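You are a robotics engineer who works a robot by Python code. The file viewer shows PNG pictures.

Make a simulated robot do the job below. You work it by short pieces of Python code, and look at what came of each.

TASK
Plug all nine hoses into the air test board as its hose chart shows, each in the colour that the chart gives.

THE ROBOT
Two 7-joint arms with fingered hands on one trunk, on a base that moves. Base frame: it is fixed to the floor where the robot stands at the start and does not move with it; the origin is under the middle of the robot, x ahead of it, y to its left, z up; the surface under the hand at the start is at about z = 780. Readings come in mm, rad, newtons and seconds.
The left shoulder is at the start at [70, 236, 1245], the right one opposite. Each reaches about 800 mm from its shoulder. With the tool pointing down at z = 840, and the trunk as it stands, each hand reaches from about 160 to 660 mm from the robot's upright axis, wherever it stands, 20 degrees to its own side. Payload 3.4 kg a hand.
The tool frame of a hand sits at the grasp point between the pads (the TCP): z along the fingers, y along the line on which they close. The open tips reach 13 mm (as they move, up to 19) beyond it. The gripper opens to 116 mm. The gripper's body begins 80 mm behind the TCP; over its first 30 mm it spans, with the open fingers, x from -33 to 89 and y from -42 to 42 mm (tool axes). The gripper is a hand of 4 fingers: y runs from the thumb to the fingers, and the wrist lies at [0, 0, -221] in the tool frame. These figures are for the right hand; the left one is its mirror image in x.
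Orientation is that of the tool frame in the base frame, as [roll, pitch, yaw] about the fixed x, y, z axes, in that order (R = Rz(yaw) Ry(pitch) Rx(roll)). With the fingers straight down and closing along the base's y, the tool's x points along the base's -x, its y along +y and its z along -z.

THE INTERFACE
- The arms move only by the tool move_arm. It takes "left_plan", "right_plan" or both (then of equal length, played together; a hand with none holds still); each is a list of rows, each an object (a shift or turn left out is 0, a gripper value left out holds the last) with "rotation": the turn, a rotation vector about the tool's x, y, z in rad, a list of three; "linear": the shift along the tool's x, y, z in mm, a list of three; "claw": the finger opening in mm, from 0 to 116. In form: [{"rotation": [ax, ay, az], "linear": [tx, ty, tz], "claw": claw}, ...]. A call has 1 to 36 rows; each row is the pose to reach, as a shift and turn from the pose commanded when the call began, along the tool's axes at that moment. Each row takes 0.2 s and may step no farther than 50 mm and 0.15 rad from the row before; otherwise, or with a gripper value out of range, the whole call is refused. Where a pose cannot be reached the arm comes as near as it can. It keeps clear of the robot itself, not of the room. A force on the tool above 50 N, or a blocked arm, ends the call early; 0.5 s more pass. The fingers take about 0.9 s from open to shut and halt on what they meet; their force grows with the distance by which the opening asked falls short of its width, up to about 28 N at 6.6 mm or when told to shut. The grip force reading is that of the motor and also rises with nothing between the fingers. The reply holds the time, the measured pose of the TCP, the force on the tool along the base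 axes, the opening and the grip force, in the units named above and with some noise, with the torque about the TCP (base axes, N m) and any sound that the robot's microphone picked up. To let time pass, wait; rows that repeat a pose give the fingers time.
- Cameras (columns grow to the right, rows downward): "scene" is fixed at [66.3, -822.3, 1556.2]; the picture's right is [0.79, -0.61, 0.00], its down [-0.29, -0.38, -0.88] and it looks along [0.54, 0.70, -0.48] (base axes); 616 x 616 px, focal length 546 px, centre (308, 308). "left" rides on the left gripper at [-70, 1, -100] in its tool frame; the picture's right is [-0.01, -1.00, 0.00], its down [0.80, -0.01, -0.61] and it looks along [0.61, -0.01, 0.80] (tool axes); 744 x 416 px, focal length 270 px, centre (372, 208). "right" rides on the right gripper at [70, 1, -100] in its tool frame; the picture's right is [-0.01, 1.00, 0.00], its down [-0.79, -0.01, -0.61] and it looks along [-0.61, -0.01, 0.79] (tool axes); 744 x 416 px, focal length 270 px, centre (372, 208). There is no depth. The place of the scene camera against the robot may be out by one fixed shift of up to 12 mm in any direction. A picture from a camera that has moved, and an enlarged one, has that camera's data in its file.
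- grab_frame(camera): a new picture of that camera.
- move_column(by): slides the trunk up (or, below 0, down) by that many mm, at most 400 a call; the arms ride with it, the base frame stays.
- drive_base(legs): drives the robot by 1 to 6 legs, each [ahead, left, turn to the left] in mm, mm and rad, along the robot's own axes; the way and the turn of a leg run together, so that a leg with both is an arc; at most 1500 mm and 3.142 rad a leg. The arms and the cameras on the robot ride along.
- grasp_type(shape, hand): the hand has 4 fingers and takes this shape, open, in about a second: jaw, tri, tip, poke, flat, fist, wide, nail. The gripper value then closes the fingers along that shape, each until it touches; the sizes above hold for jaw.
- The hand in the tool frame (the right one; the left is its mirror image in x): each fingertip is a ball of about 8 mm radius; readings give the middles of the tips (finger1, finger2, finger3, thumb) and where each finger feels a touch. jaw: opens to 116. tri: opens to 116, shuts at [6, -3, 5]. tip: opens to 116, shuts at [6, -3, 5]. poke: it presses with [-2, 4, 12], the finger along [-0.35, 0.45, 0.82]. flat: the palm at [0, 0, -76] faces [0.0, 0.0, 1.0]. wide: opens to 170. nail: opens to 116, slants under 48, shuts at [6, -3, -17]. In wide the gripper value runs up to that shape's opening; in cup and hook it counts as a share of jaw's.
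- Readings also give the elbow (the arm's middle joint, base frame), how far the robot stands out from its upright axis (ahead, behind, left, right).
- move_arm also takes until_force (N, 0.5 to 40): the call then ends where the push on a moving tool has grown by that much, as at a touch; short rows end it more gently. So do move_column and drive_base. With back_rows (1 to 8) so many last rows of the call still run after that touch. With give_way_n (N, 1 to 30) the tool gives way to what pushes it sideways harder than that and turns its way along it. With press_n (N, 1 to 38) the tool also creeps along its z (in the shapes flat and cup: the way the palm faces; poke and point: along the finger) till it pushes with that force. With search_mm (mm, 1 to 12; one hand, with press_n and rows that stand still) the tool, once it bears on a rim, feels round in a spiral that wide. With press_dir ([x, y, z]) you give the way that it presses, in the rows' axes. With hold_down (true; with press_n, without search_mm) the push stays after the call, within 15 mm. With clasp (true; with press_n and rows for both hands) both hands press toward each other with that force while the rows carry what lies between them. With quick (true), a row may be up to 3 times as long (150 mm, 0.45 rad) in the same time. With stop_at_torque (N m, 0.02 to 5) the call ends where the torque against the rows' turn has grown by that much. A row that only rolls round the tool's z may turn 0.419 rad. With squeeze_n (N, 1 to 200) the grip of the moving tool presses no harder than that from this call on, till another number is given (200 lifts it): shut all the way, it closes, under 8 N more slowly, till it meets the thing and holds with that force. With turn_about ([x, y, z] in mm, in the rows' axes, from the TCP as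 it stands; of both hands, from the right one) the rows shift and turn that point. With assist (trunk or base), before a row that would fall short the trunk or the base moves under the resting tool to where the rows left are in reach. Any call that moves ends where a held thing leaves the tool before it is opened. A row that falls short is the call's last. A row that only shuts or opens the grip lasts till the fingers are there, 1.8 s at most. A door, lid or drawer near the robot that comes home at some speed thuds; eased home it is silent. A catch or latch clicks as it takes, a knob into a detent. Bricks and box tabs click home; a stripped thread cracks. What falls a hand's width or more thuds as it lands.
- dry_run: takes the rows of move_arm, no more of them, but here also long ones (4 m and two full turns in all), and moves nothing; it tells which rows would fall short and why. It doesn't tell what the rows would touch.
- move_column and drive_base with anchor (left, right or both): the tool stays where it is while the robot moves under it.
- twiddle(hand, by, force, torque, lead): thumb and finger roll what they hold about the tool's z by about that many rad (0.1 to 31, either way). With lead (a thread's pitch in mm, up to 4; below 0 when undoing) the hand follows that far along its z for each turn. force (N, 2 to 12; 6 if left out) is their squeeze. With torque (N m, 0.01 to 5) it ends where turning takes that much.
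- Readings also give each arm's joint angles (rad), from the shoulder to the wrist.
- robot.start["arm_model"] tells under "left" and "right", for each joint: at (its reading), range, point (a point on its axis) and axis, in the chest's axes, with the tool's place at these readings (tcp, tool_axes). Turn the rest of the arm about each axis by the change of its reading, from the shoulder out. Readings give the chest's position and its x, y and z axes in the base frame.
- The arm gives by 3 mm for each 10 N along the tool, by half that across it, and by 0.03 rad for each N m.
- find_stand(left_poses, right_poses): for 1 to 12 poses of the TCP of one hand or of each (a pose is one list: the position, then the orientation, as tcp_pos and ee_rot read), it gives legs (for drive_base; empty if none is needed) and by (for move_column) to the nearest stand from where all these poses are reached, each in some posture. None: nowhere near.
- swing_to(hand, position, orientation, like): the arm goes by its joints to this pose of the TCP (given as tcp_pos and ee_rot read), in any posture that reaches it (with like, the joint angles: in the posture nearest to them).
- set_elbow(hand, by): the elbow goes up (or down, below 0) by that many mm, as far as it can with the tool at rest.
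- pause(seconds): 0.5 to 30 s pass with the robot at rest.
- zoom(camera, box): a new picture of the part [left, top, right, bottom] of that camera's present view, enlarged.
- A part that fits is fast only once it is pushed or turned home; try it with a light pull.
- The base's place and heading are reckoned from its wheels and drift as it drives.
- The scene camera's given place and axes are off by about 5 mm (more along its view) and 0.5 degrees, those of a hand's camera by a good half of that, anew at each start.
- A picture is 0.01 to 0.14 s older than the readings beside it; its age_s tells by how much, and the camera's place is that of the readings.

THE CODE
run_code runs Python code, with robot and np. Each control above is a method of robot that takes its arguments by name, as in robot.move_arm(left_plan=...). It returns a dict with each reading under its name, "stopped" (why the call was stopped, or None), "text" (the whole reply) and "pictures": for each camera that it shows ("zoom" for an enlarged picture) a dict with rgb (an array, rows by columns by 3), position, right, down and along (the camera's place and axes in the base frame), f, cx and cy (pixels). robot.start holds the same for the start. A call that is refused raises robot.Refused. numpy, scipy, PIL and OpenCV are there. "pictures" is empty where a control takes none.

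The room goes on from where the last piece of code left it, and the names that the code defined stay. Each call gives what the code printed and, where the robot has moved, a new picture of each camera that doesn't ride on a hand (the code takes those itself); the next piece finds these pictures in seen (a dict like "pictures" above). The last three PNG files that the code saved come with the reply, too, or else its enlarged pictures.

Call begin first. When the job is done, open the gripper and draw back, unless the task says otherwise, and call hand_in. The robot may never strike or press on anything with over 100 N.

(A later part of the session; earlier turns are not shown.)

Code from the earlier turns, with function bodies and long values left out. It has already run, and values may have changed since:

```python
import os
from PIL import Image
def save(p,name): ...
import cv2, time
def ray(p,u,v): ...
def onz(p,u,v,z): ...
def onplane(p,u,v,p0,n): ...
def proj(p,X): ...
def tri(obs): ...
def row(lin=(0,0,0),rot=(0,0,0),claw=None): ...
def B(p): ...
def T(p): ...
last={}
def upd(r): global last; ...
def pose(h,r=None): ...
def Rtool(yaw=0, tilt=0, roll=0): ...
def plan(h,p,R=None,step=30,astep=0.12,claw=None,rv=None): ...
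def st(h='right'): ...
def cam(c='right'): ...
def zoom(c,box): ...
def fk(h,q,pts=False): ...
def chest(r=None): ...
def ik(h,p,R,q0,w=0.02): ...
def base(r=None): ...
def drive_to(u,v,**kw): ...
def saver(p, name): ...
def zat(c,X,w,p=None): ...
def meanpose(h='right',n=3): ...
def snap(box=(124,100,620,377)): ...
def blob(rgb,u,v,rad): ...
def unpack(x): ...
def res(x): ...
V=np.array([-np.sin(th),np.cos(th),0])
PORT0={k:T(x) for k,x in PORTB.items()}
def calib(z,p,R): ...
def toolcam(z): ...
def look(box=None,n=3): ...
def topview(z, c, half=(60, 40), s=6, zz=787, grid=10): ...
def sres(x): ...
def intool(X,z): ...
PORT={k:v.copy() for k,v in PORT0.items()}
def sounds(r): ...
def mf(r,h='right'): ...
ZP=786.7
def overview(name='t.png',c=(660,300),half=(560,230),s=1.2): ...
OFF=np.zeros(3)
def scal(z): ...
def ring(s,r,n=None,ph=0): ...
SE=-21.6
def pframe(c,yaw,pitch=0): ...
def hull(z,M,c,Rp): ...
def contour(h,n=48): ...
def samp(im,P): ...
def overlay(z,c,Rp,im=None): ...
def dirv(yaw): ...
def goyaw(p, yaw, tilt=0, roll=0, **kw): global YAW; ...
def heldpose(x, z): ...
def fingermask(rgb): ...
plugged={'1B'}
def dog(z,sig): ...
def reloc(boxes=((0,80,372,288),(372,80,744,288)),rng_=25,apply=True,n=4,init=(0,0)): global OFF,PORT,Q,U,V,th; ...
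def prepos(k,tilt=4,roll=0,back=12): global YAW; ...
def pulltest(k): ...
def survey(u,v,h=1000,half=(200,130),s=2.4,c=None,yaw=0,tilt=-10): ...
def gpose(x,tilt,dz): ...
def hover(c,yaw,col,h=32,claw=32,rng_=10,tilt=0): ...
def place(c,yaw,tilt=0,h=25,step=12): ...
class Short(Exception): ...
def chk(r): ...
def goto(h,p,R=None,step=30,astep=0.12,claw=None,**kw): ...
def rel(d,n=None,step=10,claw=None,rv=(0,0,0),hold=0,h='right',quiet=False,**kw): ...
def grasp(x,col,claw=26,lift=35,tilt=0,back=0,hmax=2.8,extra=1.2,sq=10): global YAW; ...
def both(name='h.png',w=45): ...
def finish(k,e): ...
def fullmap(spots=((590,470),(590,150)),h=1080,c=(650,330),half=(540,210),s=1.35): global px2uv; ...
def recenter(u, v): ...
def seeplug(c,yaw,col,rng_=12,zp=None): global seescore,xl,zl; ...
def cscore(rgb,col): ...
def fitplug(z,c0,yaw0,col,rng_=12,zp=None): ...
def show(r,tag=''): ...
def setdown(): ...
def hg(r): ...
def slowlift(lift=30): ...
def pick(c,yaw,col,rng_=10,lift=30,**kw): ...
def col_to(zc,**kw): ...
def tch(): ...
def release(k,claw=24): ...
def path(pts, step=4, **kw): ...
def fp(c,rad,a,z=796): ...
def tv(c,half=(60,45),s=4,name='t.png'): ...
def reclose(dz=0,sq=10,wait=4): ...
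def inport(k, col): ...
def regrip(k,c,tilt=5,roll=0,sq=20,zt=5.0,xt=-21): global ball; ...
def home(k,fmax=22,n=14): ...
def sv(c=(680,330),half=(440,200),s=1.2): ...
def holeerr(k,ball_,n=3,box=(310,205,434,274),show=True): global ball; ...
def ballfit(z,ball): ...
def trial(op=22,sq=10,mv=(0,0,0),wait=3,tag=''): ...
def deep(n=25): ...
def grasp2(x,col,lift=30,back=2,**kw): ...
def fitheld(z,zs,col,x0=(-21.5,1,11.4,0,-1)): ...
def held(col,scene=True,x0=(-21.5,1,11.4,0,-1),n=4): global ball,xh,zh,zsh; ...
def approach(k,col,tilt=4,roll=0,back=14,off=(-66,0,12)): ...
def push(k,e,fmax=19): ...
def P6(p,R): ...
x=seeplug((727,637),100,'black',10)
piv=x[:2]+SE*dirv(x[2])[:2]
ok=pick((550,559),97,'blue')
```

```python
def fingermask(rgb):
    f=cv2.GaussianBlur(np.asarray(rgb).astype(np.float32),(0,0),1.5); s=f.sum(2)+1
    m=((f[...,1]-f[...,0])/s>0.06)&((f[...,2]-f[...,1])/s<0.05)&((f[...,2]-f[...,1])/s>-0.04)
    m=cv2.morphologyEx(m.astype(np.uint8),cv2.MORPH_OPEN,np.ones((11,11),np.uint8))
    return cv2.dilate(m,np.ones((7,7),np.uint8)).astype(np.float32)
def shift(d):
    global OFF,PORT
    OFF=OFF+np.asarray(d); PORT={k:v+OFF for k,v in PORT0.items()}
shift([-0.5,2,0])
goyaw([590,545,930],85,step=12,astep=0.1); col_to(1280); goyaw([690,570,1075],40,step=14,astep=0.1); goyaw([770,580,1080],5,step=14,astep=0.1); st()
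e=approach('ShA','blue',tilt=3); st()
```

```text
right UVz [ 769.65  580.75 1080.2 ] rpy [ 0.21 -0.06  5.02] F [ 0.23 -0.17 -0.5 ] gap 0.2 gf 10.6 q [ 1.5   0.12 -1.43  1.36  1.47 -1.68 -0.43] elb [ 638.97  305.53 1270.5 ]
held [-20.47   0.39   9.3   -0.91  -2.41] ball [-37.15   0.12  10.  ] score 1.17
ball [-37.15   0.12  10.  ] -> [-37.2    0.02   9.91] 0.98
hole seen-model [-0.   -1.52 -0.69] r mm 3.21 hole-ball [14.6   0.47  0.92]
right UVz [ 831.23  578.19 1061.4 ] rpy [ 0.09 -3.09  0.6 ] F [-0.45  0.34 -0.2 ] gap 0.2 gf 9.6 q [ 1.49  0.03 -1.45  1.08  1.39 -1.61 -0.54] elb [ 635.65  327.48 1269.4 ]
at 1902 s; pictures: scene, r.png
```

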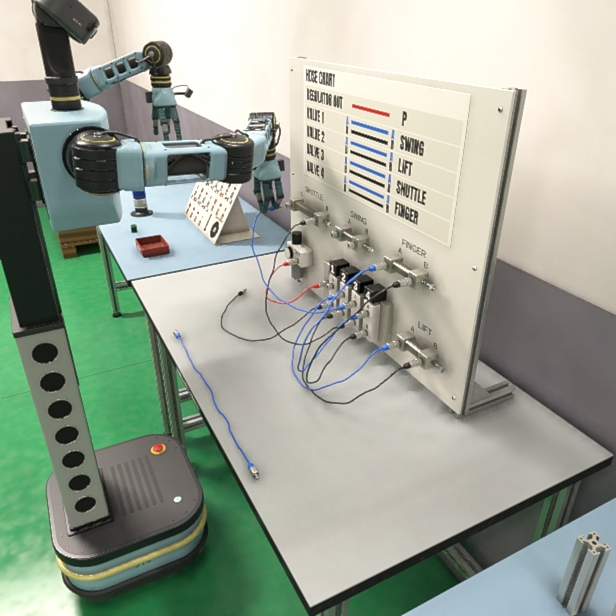

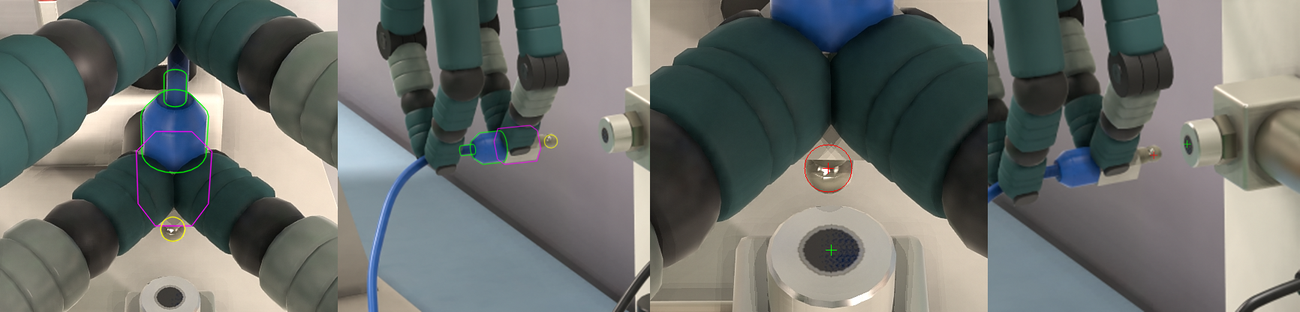

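```python
if finish('ShA',np.array([14.2,0.5,0.9])):
    goyaw([700,520,1150],0,0); goyaw([640,400,1120],0,0); recenter(175,480); st()
    save(zoom('scene',[150,180,450,480]),'s.png')
```

```text
HEARD snap
-5.7:0.1,-0.1,-0.3 | -4.5:0.3,-0.3,-0.5 | -2.2:0.3,-0.1,-0.5 | -1.2:-0.7,0.5,-0.6 | 0.0:-2.1,-0.3,0.5 | 0.7:-3.8,-0.1,-0.2 | 2.6:-4.3,0.3,-0.4 | 2.8:-4.9,0.5,-1.1 | 3.0:-6.9,0.0,-0.3 | 3.2:-9.1,-0.5,0.2 | 5.7:-10.1,-1.1,0.6 | 5.4:-12.7,-0.3,0.4 | 9.8:-10.1,-0.2,0.4
snapped True
pull b [ 7.5 -2.5  0.7] F [5.6 1.2 1.5]
holds True
base (array([186.68, 483.17]), -0.144) None
right UVz [ 533.8   340.58 1119.  ] rpy [-0.03  0.11  0.38] F [-0.14 -0.42 -0.1 ] gap 24.3 gf 0.1 q [ 1.51  0.9  -1.31  2.28  1.69 -1.76 -0.18] elb [ 452.45   53.68 1280.7 ]
at 1933 s; pictures: scene, p.png, s.png
```

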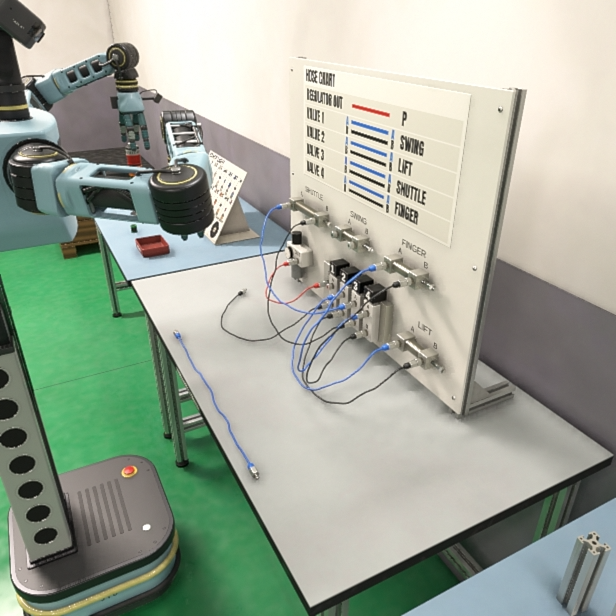

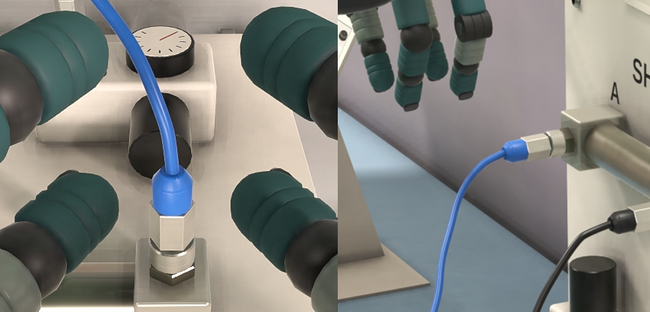

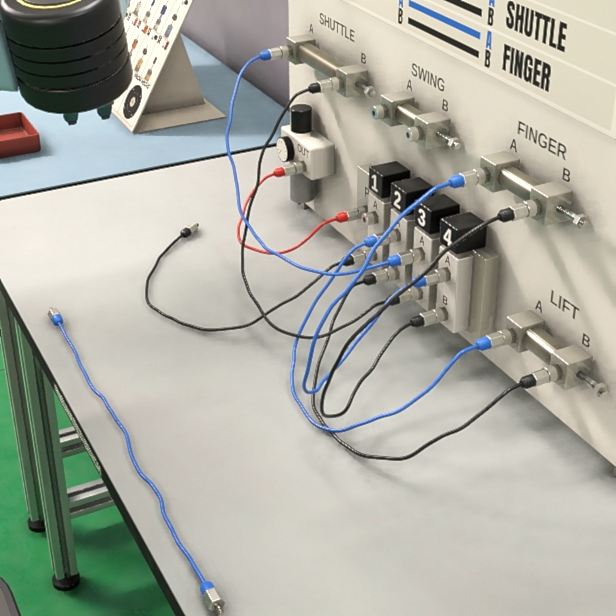

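```python
recenter(130,160); col_to(1230)
goyaw([510,-50,950],-60,claw=32); st()
ok=pick((496,-90),-90,'blue',rng_=14); print(ok); st()
```

```text
base (array([147.31, 164.56]), -0.119) None
right UVz [510.59 -47.74 949.2 ] rpy [  0.09  -0.23 -59.73] F [-0.33 -1.26  0.7 ] gap 31.8 gf 0.1 q [ 1.24  1.18 -1.43  2.29  1.36 -1.53  0.59] elb [ 352.76 -308.85 1192.4 ]
plug [501.28 -81.55 -90.46] score 1.51
plug [500.88 -81.38 -90.  ] score 1.66
corr [-0.1  -0.11  0.  ] 0.3
touch dz -1.0 [None, None, [-17.0, -20.1, 14.5], [15.5, -19.7, 13.8]]
[[-19.0, 8.8, 3.3], [-19.7, -9.0, 2.5]] [[19.0, 11.1, 14.7], [-17.9, 6.9, 4.8], [-18.7, -5.9, 3.0], [18.8, -6.1, 14.1]] [-0.14  0.33  3.12] 5.0
closings [8.9]
lifted 823.3 [[-19.2, 7.9, 2.0], [-18.9, -6.8, 2.2]] [None, [-17.3, 5.9, 7.8], [-21.3, -6.5, 8.0], None] Fz -0.2 gf 9.9
True
right UVz [500.69 -60.46 823.3 ] rpy [ -0.09  -0.06 -90.27] F [-0.49  1.34 -0.1 ] gap 0.1 gf 9.9 q [ 0.98  1.13 -1.57  2.12  1.06 -1.26  1.1 ] elb [ 346.7  -299.61 1151.7 ]
at 1957 s; pictures: scene, r.png
```

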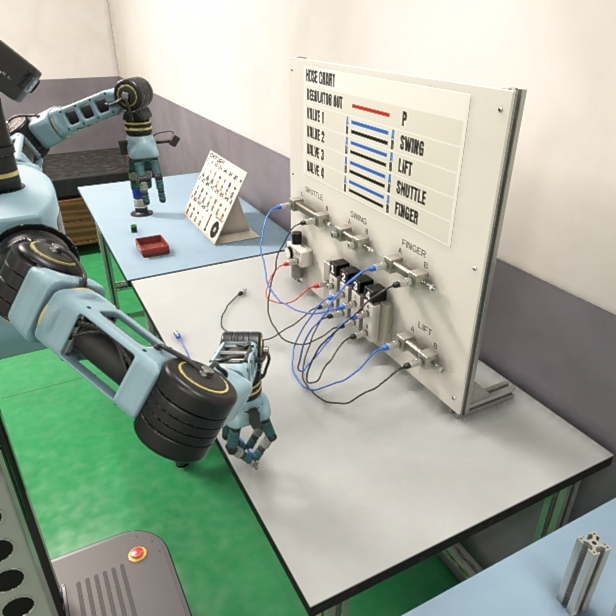

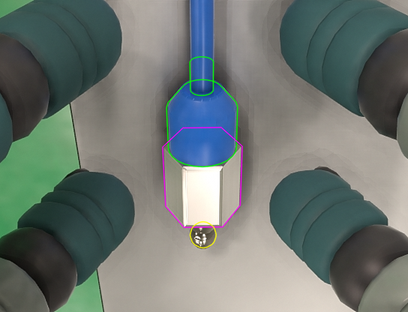

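```python
goyaw([530,30,980],-85,step=12); col_to(1330)
goyaw([540,40,1090],-80,step=12)
x_,y_,h_=last['robot x, y, heading']; r=drive_to(205,305); st()
goyaw([640,170,1090],-60,step=12); r=drive_to(275,450); st()
goyaw([705,272,1085],0,5,step=12); st(); print(tch())
reloc(rng_=15,boxes=((186,130,558,338),))
```

```text
base (array([206.53, 306.5 ]), -0.136) None
right UVz [ 597.55  177.63 1090.1 ] rpy [ -0.09  -0.11 -81.1 ] F [-0.35 -0.35  0.6 ] gap 0.1 gf 9.4 q [ 1.33  0.81 -1.36  2.12  1.45 -1.68  1.13] elb [ 482.94 -107.63 1282.  ]
base (array([273.79, 448.07]), -0.133) None
right UVz [ 708.22  310.12 1088.9 ] rpy [ -0.03   0.17 -60.13] F [-0.62  0.11 -0.1 ] gap 0.1 gf 10.1 q [ 1.35  0.77 -1.36  1.95  1.45 -1.68  0.64] elb [ 553.75   42.32 1285.7 ]
right UVz [ 704.93  269.96 1087.1 ] rpy [ 0.32 -5.04 -0.14] F [ 0.51 -0.03  0.3 ] gap 0.1 gf 10.0 q [ 1.34  0.94 -1.37  2.08  1.38 -1.6  -0.45] elb [ 526.05    8.39 1285.8 ]
True
reloc ['1A', 'SwA', 'SwB'] shift [ 3.76 14.07  0.92] yaw 1.13 res mm [0.1 0.  0. ]
OFF [21.82 -2.88  0.8 ] th -6.952692767854955
at 1975 s; pictures: scene, rl.png
```

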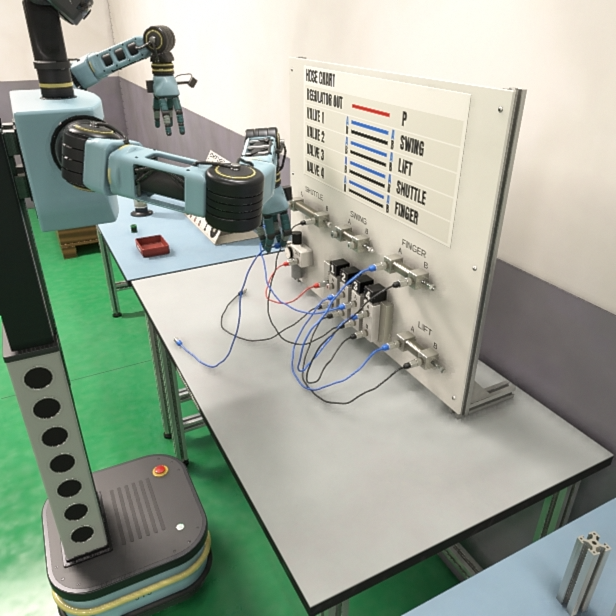

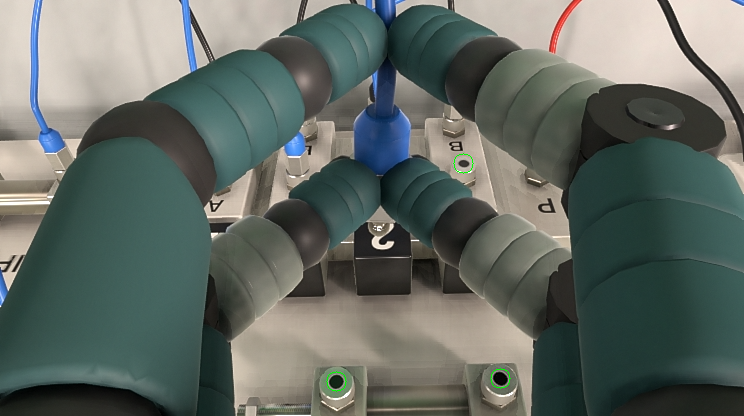

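```python
shift([0,0,-0.4])
z=scal(zoom('scene',[150,290,250,390])); im,_=topview(z,(550,420),(130,100),2.5,ZP,20)
Image.fromarray(np.concatenate([cv2.resize(z['rgb'],(500,500),interpolation=cv2.INTER_AREA),im],1)).save('t.png')
```

```text
at 1975 s; pictures: t.png
```

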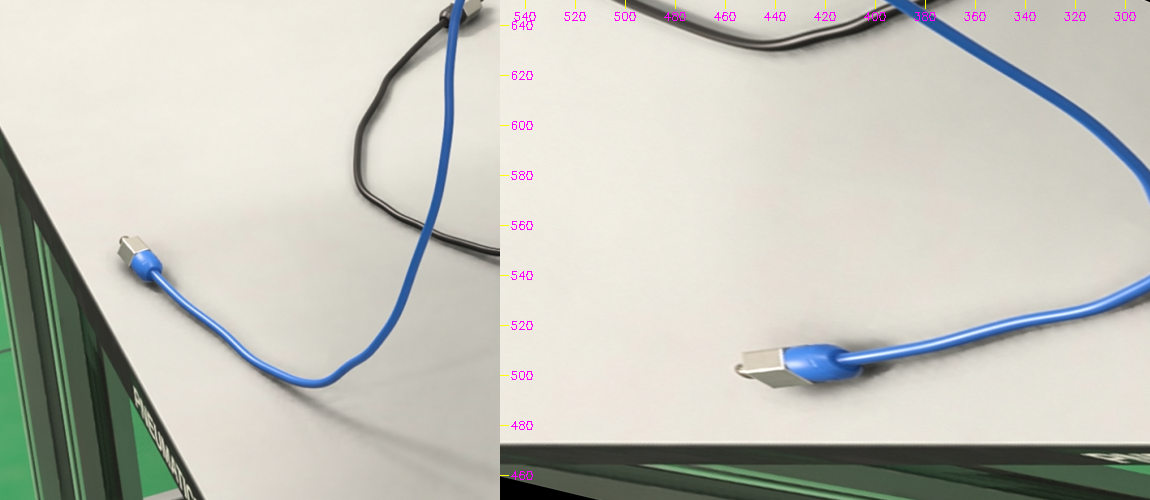

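```python
goyaw([780,230,1150],0,0,step=10); goyaw([785,215,1225],0,0,step=6)
goyaw([770,300,1060],0,0,step=12); col_to(1230,anchor='right'); goyaw([800,312,985],0,0,step=10)
z=scal(zoom('scene',[150,290,250,390])); im,_=topview(z,(550,420),(130,100),2,ZP,20); Image.fromarray(im).save('t.png')
e=approach('1A','blue',tilt=5,roll=-12,off=(-64,4,14)); st()
```

```text
held [-22.19   0.95   9.81  -0.87  -3.89] ball [-38.85   0.7   10.94] score 1.13
ball [-38.85   0.7   10.94] -> [-38.8    0.7   11.03] 0.96
hole seen-model [ 0.   -0.6  -1.64] r mm 3.26 hole-ball [13.79 -0.19 -0.41]
right UVz [829.87 311.75 918.8 ] rpy [-12.01  -4.76   1.82] F [ 0.5   0.06 -0.9 ] gap 0.1 gf 10.0 q [ 1.43  0.36 -1.67  1.31  1.29 -1.51 -0.62] elb [ 611.21  132.86 1191.  ]
at 1998 s; pictures: scene, t.png, r.png
```

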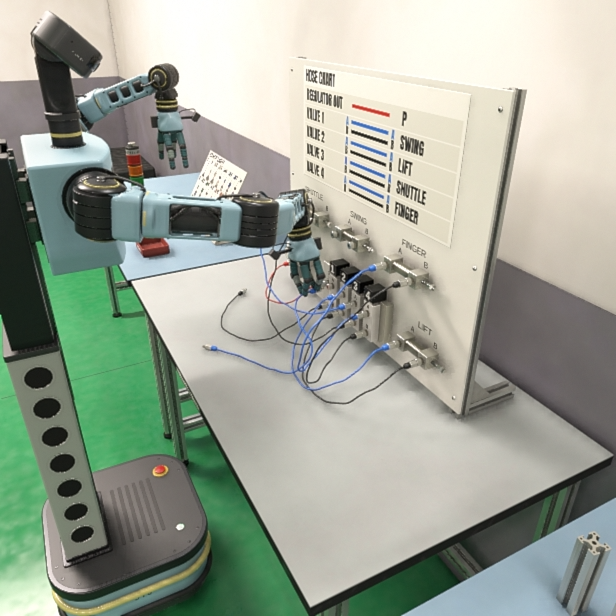

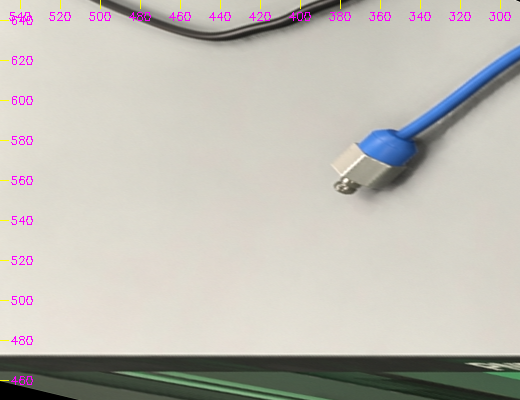

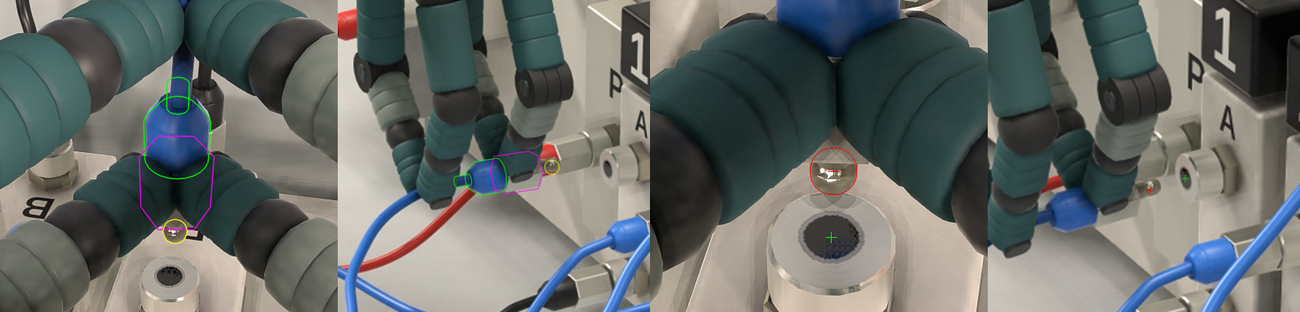

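```python
if finish('1A',np.array([13.4,-0.2,-0.1])):
    goyaw([770,320,1060],0,0); z=survey(610,370,1000,c=(600,370),half=(180,110),s=2.2,tilt=-10); st()
```

```text
HEARD snap
-5.5:0.1,-0.1,-0.7 | -4.9:0.2,-0.2,0.0 | -1.4:0.2,0.3,0.2 | -0.6:-1.7,-0.2,0.1 | 0.9:-3.6,-0.4,-0.5 | 2.0:-4.6,0.0,0.4 | 3.3:-4.9,-0.3,-0.6 | 3.5:-7.3,-0.2,0.7 | 4.1:-9.2,0.2,0.2 | 5.5:-10.4,-0.5,0.3 | 7.4:-12.8,-0.4,1.2 | 7.9:-14.3,-0.4,1.0 | 10.0:-9.8,-1.0,2.0
snapped True
pull b [ 9.4 -0.2 -0.7] F [4.1 0.9 1.9]
holds True
right UVz [610.92 370.68 998.8 ] rpy [ 0.21  9.91 -0.19] F [ 0.26 -0.47 -0.1 ] gap 115.7 gf 0.0 q [ 1.44  0.6  -1.49  2.09  1.65 -1.64 -0.09] elb [ 586.64   71.64 1206.1 ]
at 2027 s; pictures: scene, p.png, t.png
```

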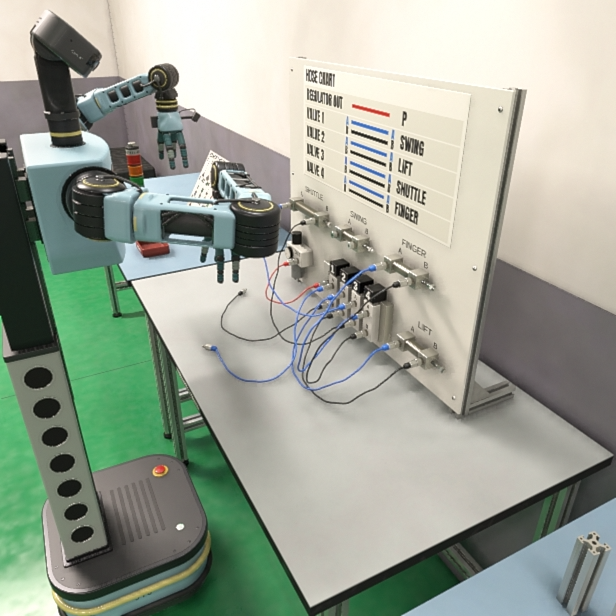

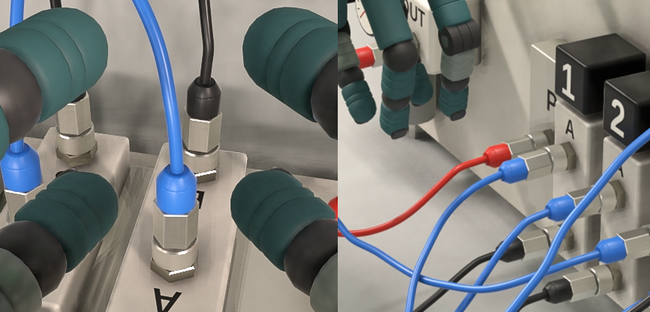

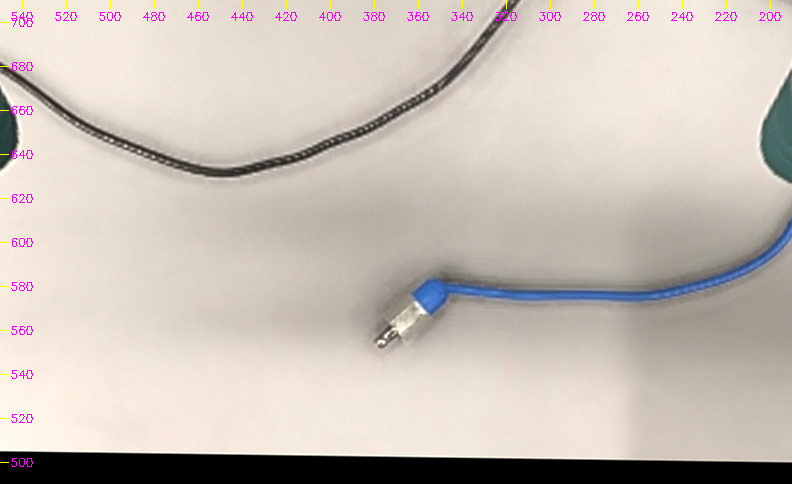

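```python
goyaw([570,350,890],0,0,claw=60)
x=seeplug((566,365),135,'blue',8)
upd(robot.grasp_type(shape='poke',hand='right')); rel([0,0,0],n=1,claw=0,hold=2)
piv=x[:2]+SE*dirv(x[2])[:2]; a0=x[2]+45
goyaw(fp(piv,30,a0,830),0,step=15); path([fp(piv,30,a0,797)],step=3,until_force=3)
path([fp(piv,28,a,797) for a in np.linspace(a0-15,110,5)],step=3,until_force=5)
rel([-3,0,15],step=5); rel([15,-15,70],step=15)
upd(robot.grasp_type(shape='jaw',hand='right'))
z=tv((580,360)); os.remove('r.png')
```

```text
plug [565.91 363.89 132.55] score 1.01
at 2045 s; pictures: scene, t.png
```

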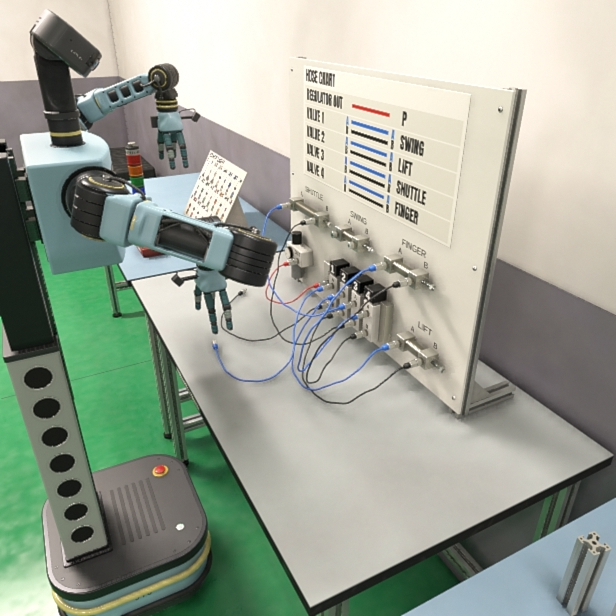

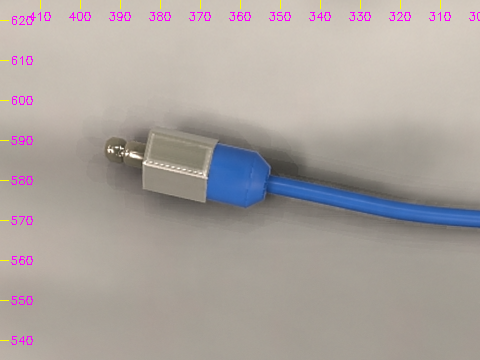

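```python
ok=pick((584,375),79,'blue'); print(ok); st()
if ok:
    os.rename('r.png','g.png')
    goyaw([600,350,930],70,step=12,astep=0.1); col_to(1310); goyaw([690,320,1085],30,step=14,astep=0.1); goyaw([775,312,1085],5,step=14,astep=0.1); st()
    e=approach('SwA','blue',tilt=3); st()
```

```text
plug [584.04 373.34  77.57] score 1.58
plug [583.63 372.8   77.58] score 1.63
corr [0.39 0.01 0.  ] -0.2
touch dz -0.9 [None, None, [-19.7, -20.9, 14.2], None]
[[-18.9, 13.3, 4.0], [-19.0, -12.0, 3.4]] [[16.4, 8.9, 13.8], [-19.5, 8.1, 6.4], [-19.2, -6.7, 7.0], None] [ 0.4  -0.07  3.67] 4.8
closings [12.7, 13.3, 12.6, 12.3, 12.6, 12.9, 12.1, 8.2]
lifted 824.2 [[-18.9, 6.6, 3.7], [-19.4, -7.1, 3.0]] [None, [-16.6, 5.8, 7.2], [-20.7, -6.2, 8.2], None] Fz 0.3 gf 10.3
True
right UVz [579.71 351.56 824.2 ] rpy [ 0.15  0.23 77.29] F [-1.68 -0.31  0.2 ] gap 0.0 gf 10.3 q [ 1.31  0.59 -2.    2.12  1.06 -1.22 -1.27] elb [ 575.88   69.02 1162.9 ]
right UVz [ 775.41  313.06 1084.7 ] rpy [0.03 0.11 5.03] F [ 0.47  0.26 -0.1 ] gap 0.0 gf 9.9 q [ 1.6   0.61 -1.63  1.64  1.59 -1.53 -0.65] elb [ 588.95   69.2  1315.3 ]
held [-21.43   0.5    9.95  -1.32  -1.2 ] ball [-38.12   0.12  10.3 ] score 1.23
ball [-38.12   0.12  10.3 ] -> [-37.93   0.02  10.67] 0.95
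hole seen-model [ 0.    0.1  -0.67] r mm 3.24 hole-ball [15.83 -1.21 -0.5 ]
right UVz [ 838.78  312.13 1063.7 ] rpy [-0.03 -3.5   1.42] F [ 0.88 -1.4  -0.3 ] gap 0.0 gf 10.1 q [ 1.57  0.48 -1.65  1.36  1.54 -1.45 -0.73] elb [ 602.2    99.33 1308.  ]
at 2113 s; pictures: scene, g.png, r.png
```

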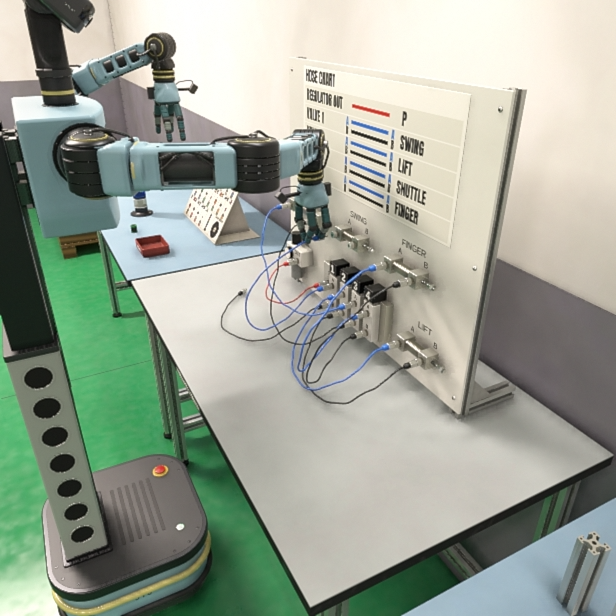

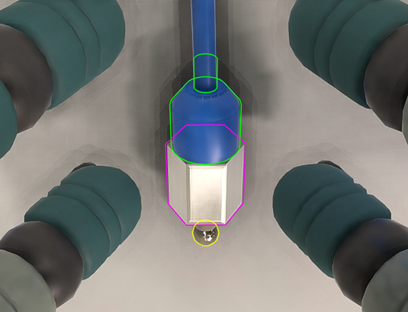

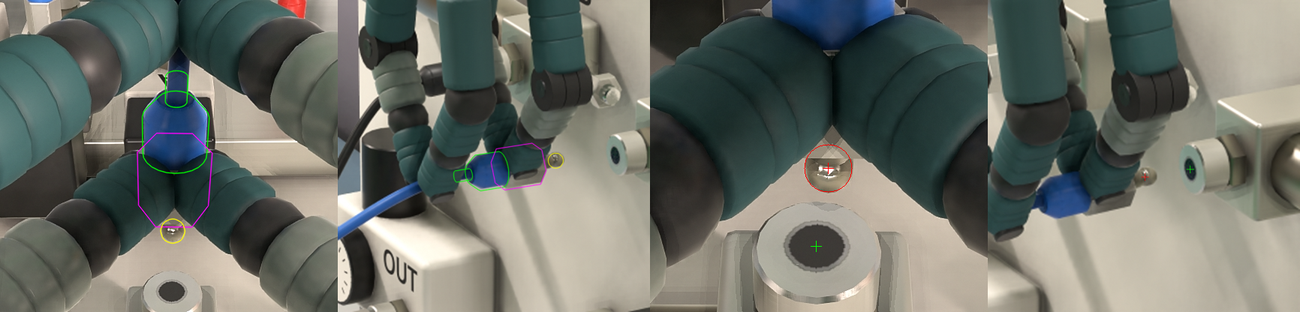

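```python
if finish('SwA',np.array([15.0,-1.2,0.1])):
    goyaw([720,330,1160],0,0); goyaw([640,400,1150],0,0); recenter(275,545); st()
    save(zoom('scene',[190,180,410,400]),'s.png')
```

```text
HEARD snap
-3.1:-0.2,-0.2,0.1 | -1.6:0.0,0.3,-0.3 | -2.4:-1.1,0.4,-0.5 | 0.8:-2.6,0.8,0.5 | 1.4:-3.8,0.0,0.7 | 1.4:-4.3,0.1,0.6 | 2.1:-6.1,-0.5,0.7 | 2.6:-8.6,-0.1,-0.2 | 3.1:-9.7,-0.2,0.6 | 4.7:-11.4,0.2,0.9 | 5.5:-12.8,-0.9,0.7 | 9.9:-9.6,-0.0,2.0
snapped True
pull b [ 8.2 -0.3 -0.9] F [ 6.2 -0.4  1.2]
holds True
base (array([296.88, 541.12]), -0.126) None
right UVz [ 654.84  502.87 1147.6 ] rpy [0.15 0.   0.67] F [ 0.01 -0.1  -1.3 ] gap 25.7 gf 0.0 q [ 1.7   0.5  -1.52  2.04  1.72 -1.61 -0.03] elb [ 615.76  198.8  1354.3 ]
at 2142 s; pictures: scene, p.png, s.png
```

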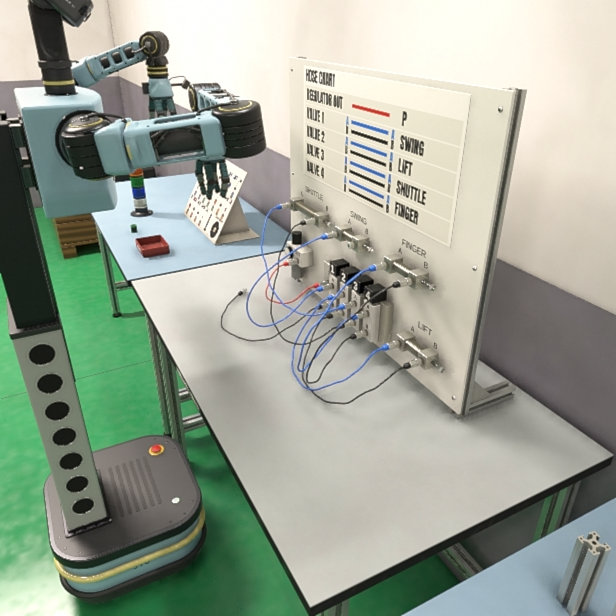

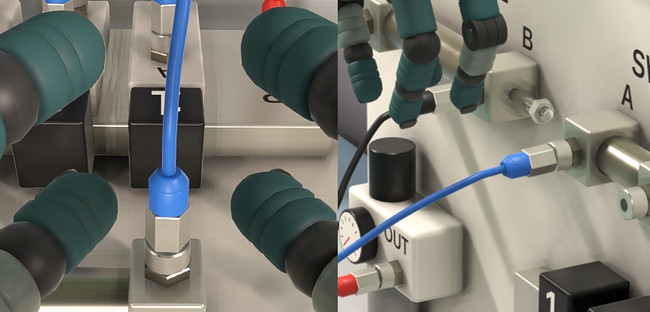

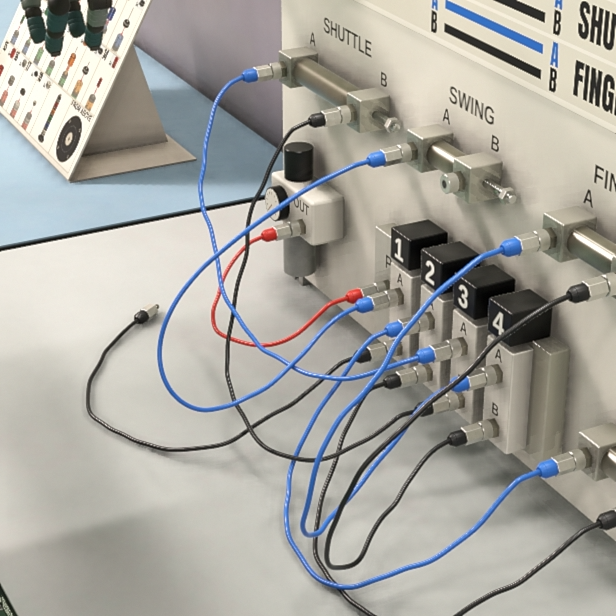

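```python
zs=scal(zoom('scene',[190,180,410,400]))
for uv in [(160,360),(200,410),(185,285),(300,188)]: print('blue loop',T(onplane(zs,*uv,B([0,305,0]),V)))
goyaw([660,600,1020],35,claw=32); col_to(1210,anchor='right'); r=upd(robot.set_elbow(hand='right',by=40)); st()
goyaw([700,615,880],35,step=15); st()
save(cam(),'c.png')
```

```text
blue loop [653.83 305.   908.69]
blue loop [689.47 305.   848.39]
blue loop [680.43 305.   975.56]
blue loop [ 791.6   305.   1044.52]
right UVz [ 660.43  600.76 1020.3 ] rpy [-0.26 -0.11 34.83] F [-0.44 -0.56 -0.4 ] gap 33.2 gf 0.1 q [ 1.8   0.14 -1.66  1.74  1.78 -1.48 -0.59] elb [ 634.45  295.88 1268.  ]
right UVz [699.61 614.91 880.9 ] rpy [ 0.32  0.4  34.83] F [-0.58 -0.17 -0.8 ] gap 33.2 gf 0.0 q [ 1.52  0.01 -1.87  1.47  1.56 -1.27 -0.72] elb [ 638.65  327.52 1191.5 ]
at 2150 s; pictures: scene, c.png
```

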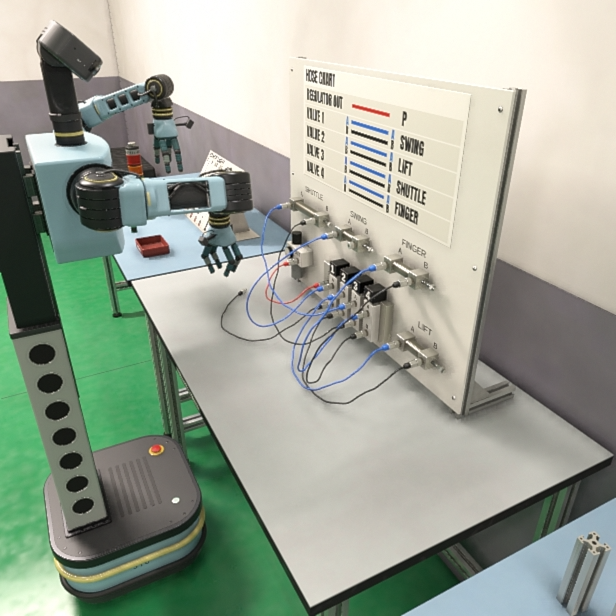

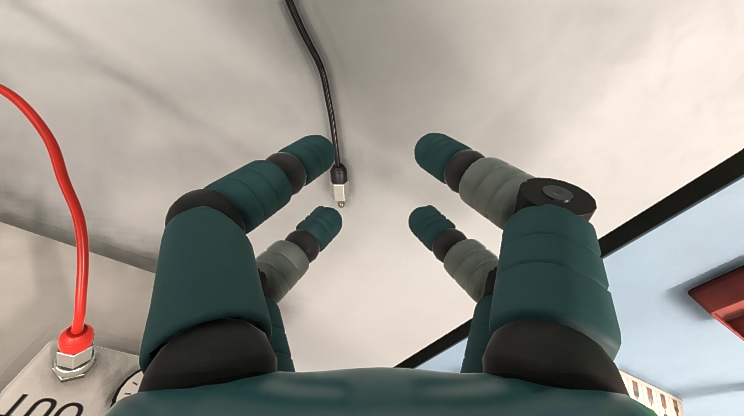

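```python
st()
print(OFF, PORT['SwB'], plugged)
```

```text
right UVz [699.61 614.91 880.9 ] rpy [ 0.32  0.4  34.83] F [-0.58 -0.17 -0.8 ] gap 33.2 gf 0.0 q [ 1.52  0.01 -1.87  1.47  1.56 -1.27 -0.72] elb [ 638.65  327.52 1191.5 ]
[21.82 -2.88  0.4 ] [ 893.2   231.67 1055.47] {'LB', '2A', '2B', 'OUT', '1B', 'ShB', 'ShA', '4B', '3A', '3B', 'FB', 'SwA', '4A', 'P', 'LA', 'FA', '1A'}
at 2150 s; pictures: none, as the robot has not moved
```

```python
x=seeplug((762,623),35,'black',12)
z=robot.grab_frame(camera='scene')['pictures']['scene']; Image.fromarray(z['rgb']).save('s.png')
z=robot.grab_frame(camera='right')['pictures']['right']; Image.fromarray(z['rgb']).save('c.png')
```

```text
plug [760.53 623.34  33.8 ] score 1.42
at 2151 s; pictures: scene, r.png, s.png, c.png
```

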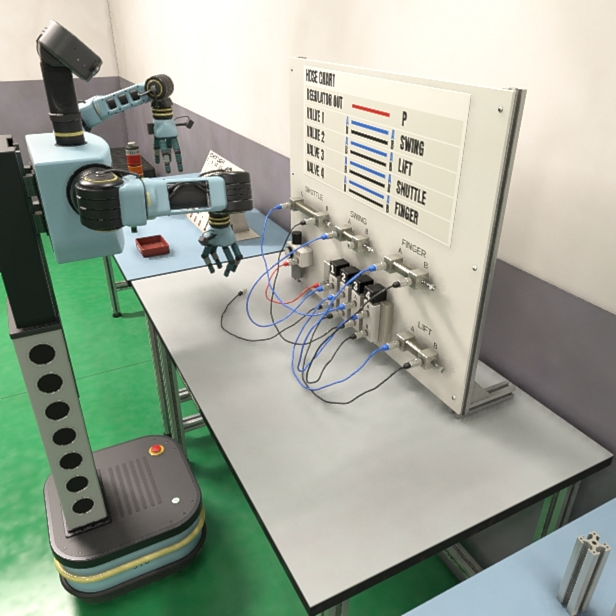

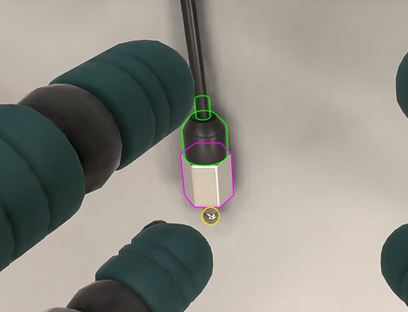

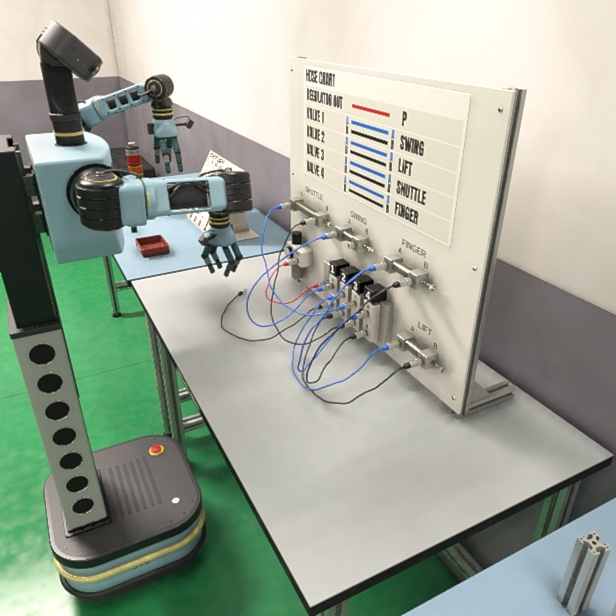

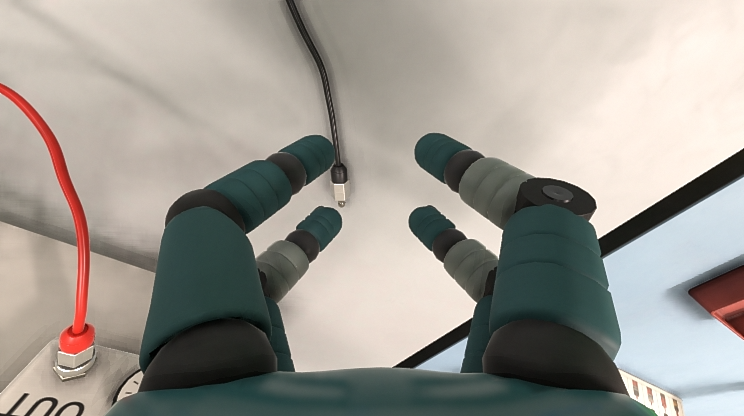

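```python
ok=pick((760.5,623.3),34,'black'); print(ok); st(); print(last.get('right_touch'))
```

```text
plug [761.91 623.05  33.88] score 1.38
plug [760.22 622.45  32.78] score 1.09
corr [-1.59 -0.43  0.  ] -1.1
touch dz -0.6 None
[[-18.6, 11.8, 4.4], [-20.0, -13.0, 3.9]] [None, [-18.1, 6.7, 7.1], [-18.6, -7.8, 7.0], [20.9, -6.9, 14.6]] [-0.02 -0.67  4.97] 4.9
closings [12.4, 12.6, 11.2, 7.9]
lifted 822.0 [[-19.0, 8.5, 1.8], [-18.5, -6.5, 2.1]] [None, [-16.0, 6.8, 7.9], [-20.6, -5.2, 8.3], None] Fz -0.2 gf 10.0
True
right UVz [741.99 609.4  822.  ] rpy [-0.09 -0.06 32.88] F [-0.1   0.79 -1.  ] gap 0.0 gf 10.0 q [ 1.39 -0.05 -1.9   1.2   1.51 -1.2  -0.86] elb [ 630.77  342.57 1155.8 ]
[None, [-16.0, 6.8, 7.9], [-20.6, -5.2, 8.3], None]
at 2183 s; pictures: scene, r.png
```

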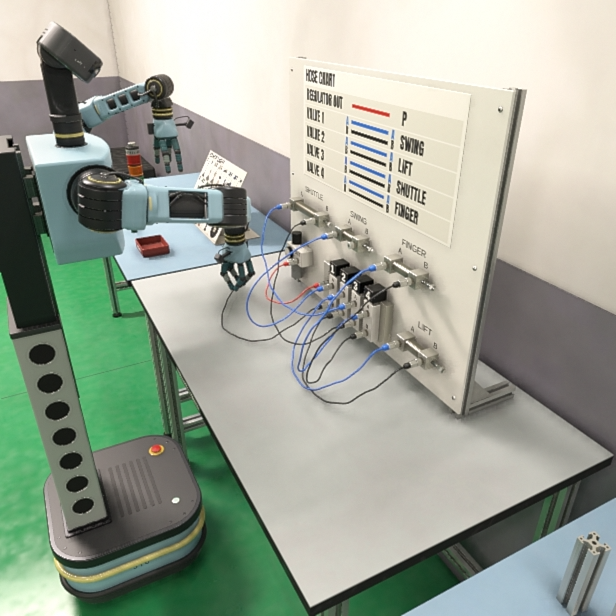

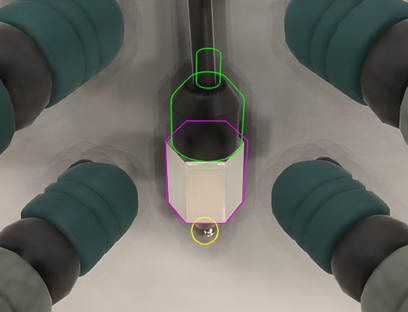

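```python
print(PORT['1B'],PORT['1A'],PORT['SwA'])
goyaw((720,590,870),33,step=8); print(tch())
goyaw((690,550,890),30,step=8); print(tch()); st()
drive_to(225,450); print(tch()); st()
z=scal(zat('scene',B([720,350,900]),300)); Image.fromarray(z['rgb']).save('s.png')
z=robot.grab_frame(camera='right')['pictures']['right']; Image.fromarray(z['rgb']).save('c.png')
```

```text
[883.22 311.78 858.36] [883.26 311.79 912.35] [ 893.16  311.79 1055.53]
True
True
right UVz [690.43 551.43 891.  ] rpy [-0.03  0.17 29.9 ] F [-0.62  0.13 -0.7 ] gap 0.0 gf 9.7 q [ 1.55  0.25 -1.87  1.73  1.51 -1.28 -0.61] elb [ 636.05  262.12 1201.  ]
base (array([222.64, 451.87]), -0.118) None
True
right UVz [618.67 463.3  890.5 ] rpy [ 0.03  0.06 30.36] F [-0.1   0.79 -0.7 ] gap 0.0 gf 10.0 q [ 1.55  0.25 -1.87  1.73  1.5  -1.27 -0.6 ] elb [ 564.76  173.44 1202.8 ]
at 2188 s; pictures: scene, s.png, c.png
```

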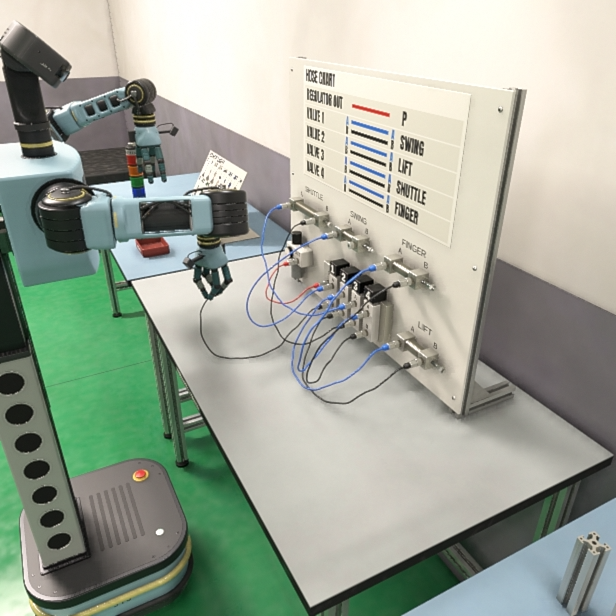

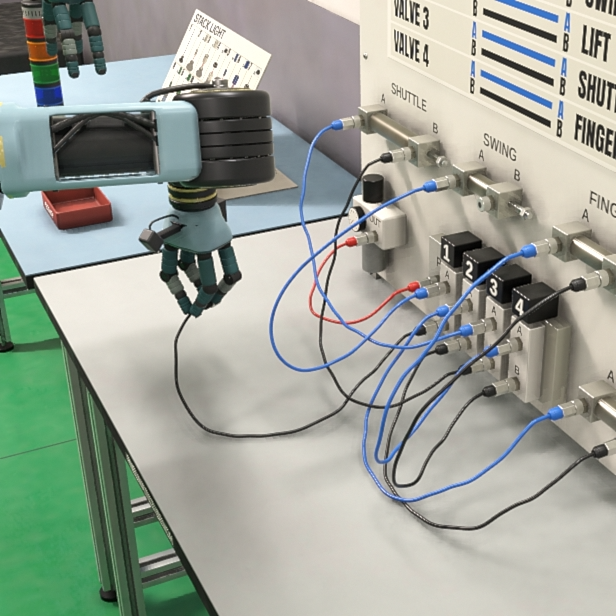

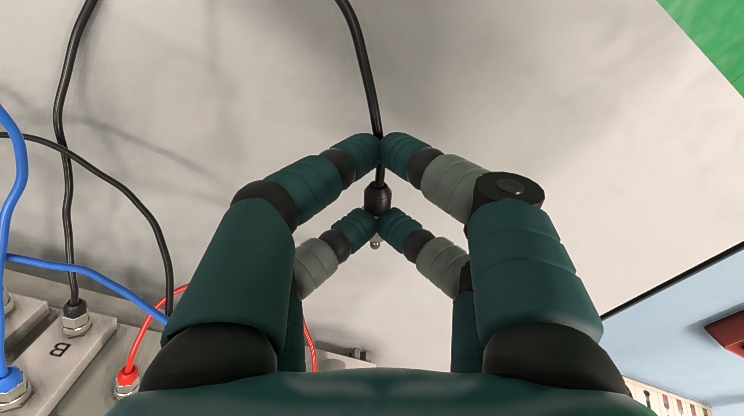

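```python
goyaw((595,400,895),20,step=10); print(tch())
goyaw((590,310,895),10,step=10); print(tch()); st()
z1=scal(zat('scene',B([720,300,900]),280))
goyaw((600,215,905),0,step=10); print(tch()); st()
z2=scal(zat('scene',B([720,300,900]),280)); Image.fromarray(np.concatenate([z1['rgb'],z2['rgb']],1)).save('s.png')
z=robot.grab_frame(camera='right')['pictures']['right']; Image.fromarray(z['rgb']).save('c.png')
```

```text
True
True
right UVz [590.32 309.94 892.6 ] rpy [ 0.21  0.   10.2 ] F [-0.63  0.23  0.1 ] gap 0.0 gf 10.1 q [ 1.6   0.81 -1.97  2.15  1.38 -1.24 -0.38] elb [ 503.94   33.55 1218.7 ]
True
right UVz [601.22 213.95 906.9 ] rpy [-0.09 -0.34 -0.07] F [0.38 0.15 0.4 ] gap 0.0 gf 9.9 q [ 1.64  1.16 -1.97  2.19  1.4  -1.28 -0.51] elb [ 431.56  -22.22 1218.6 ]
at 2195 s; pictures: scene, s.png, c.png
```

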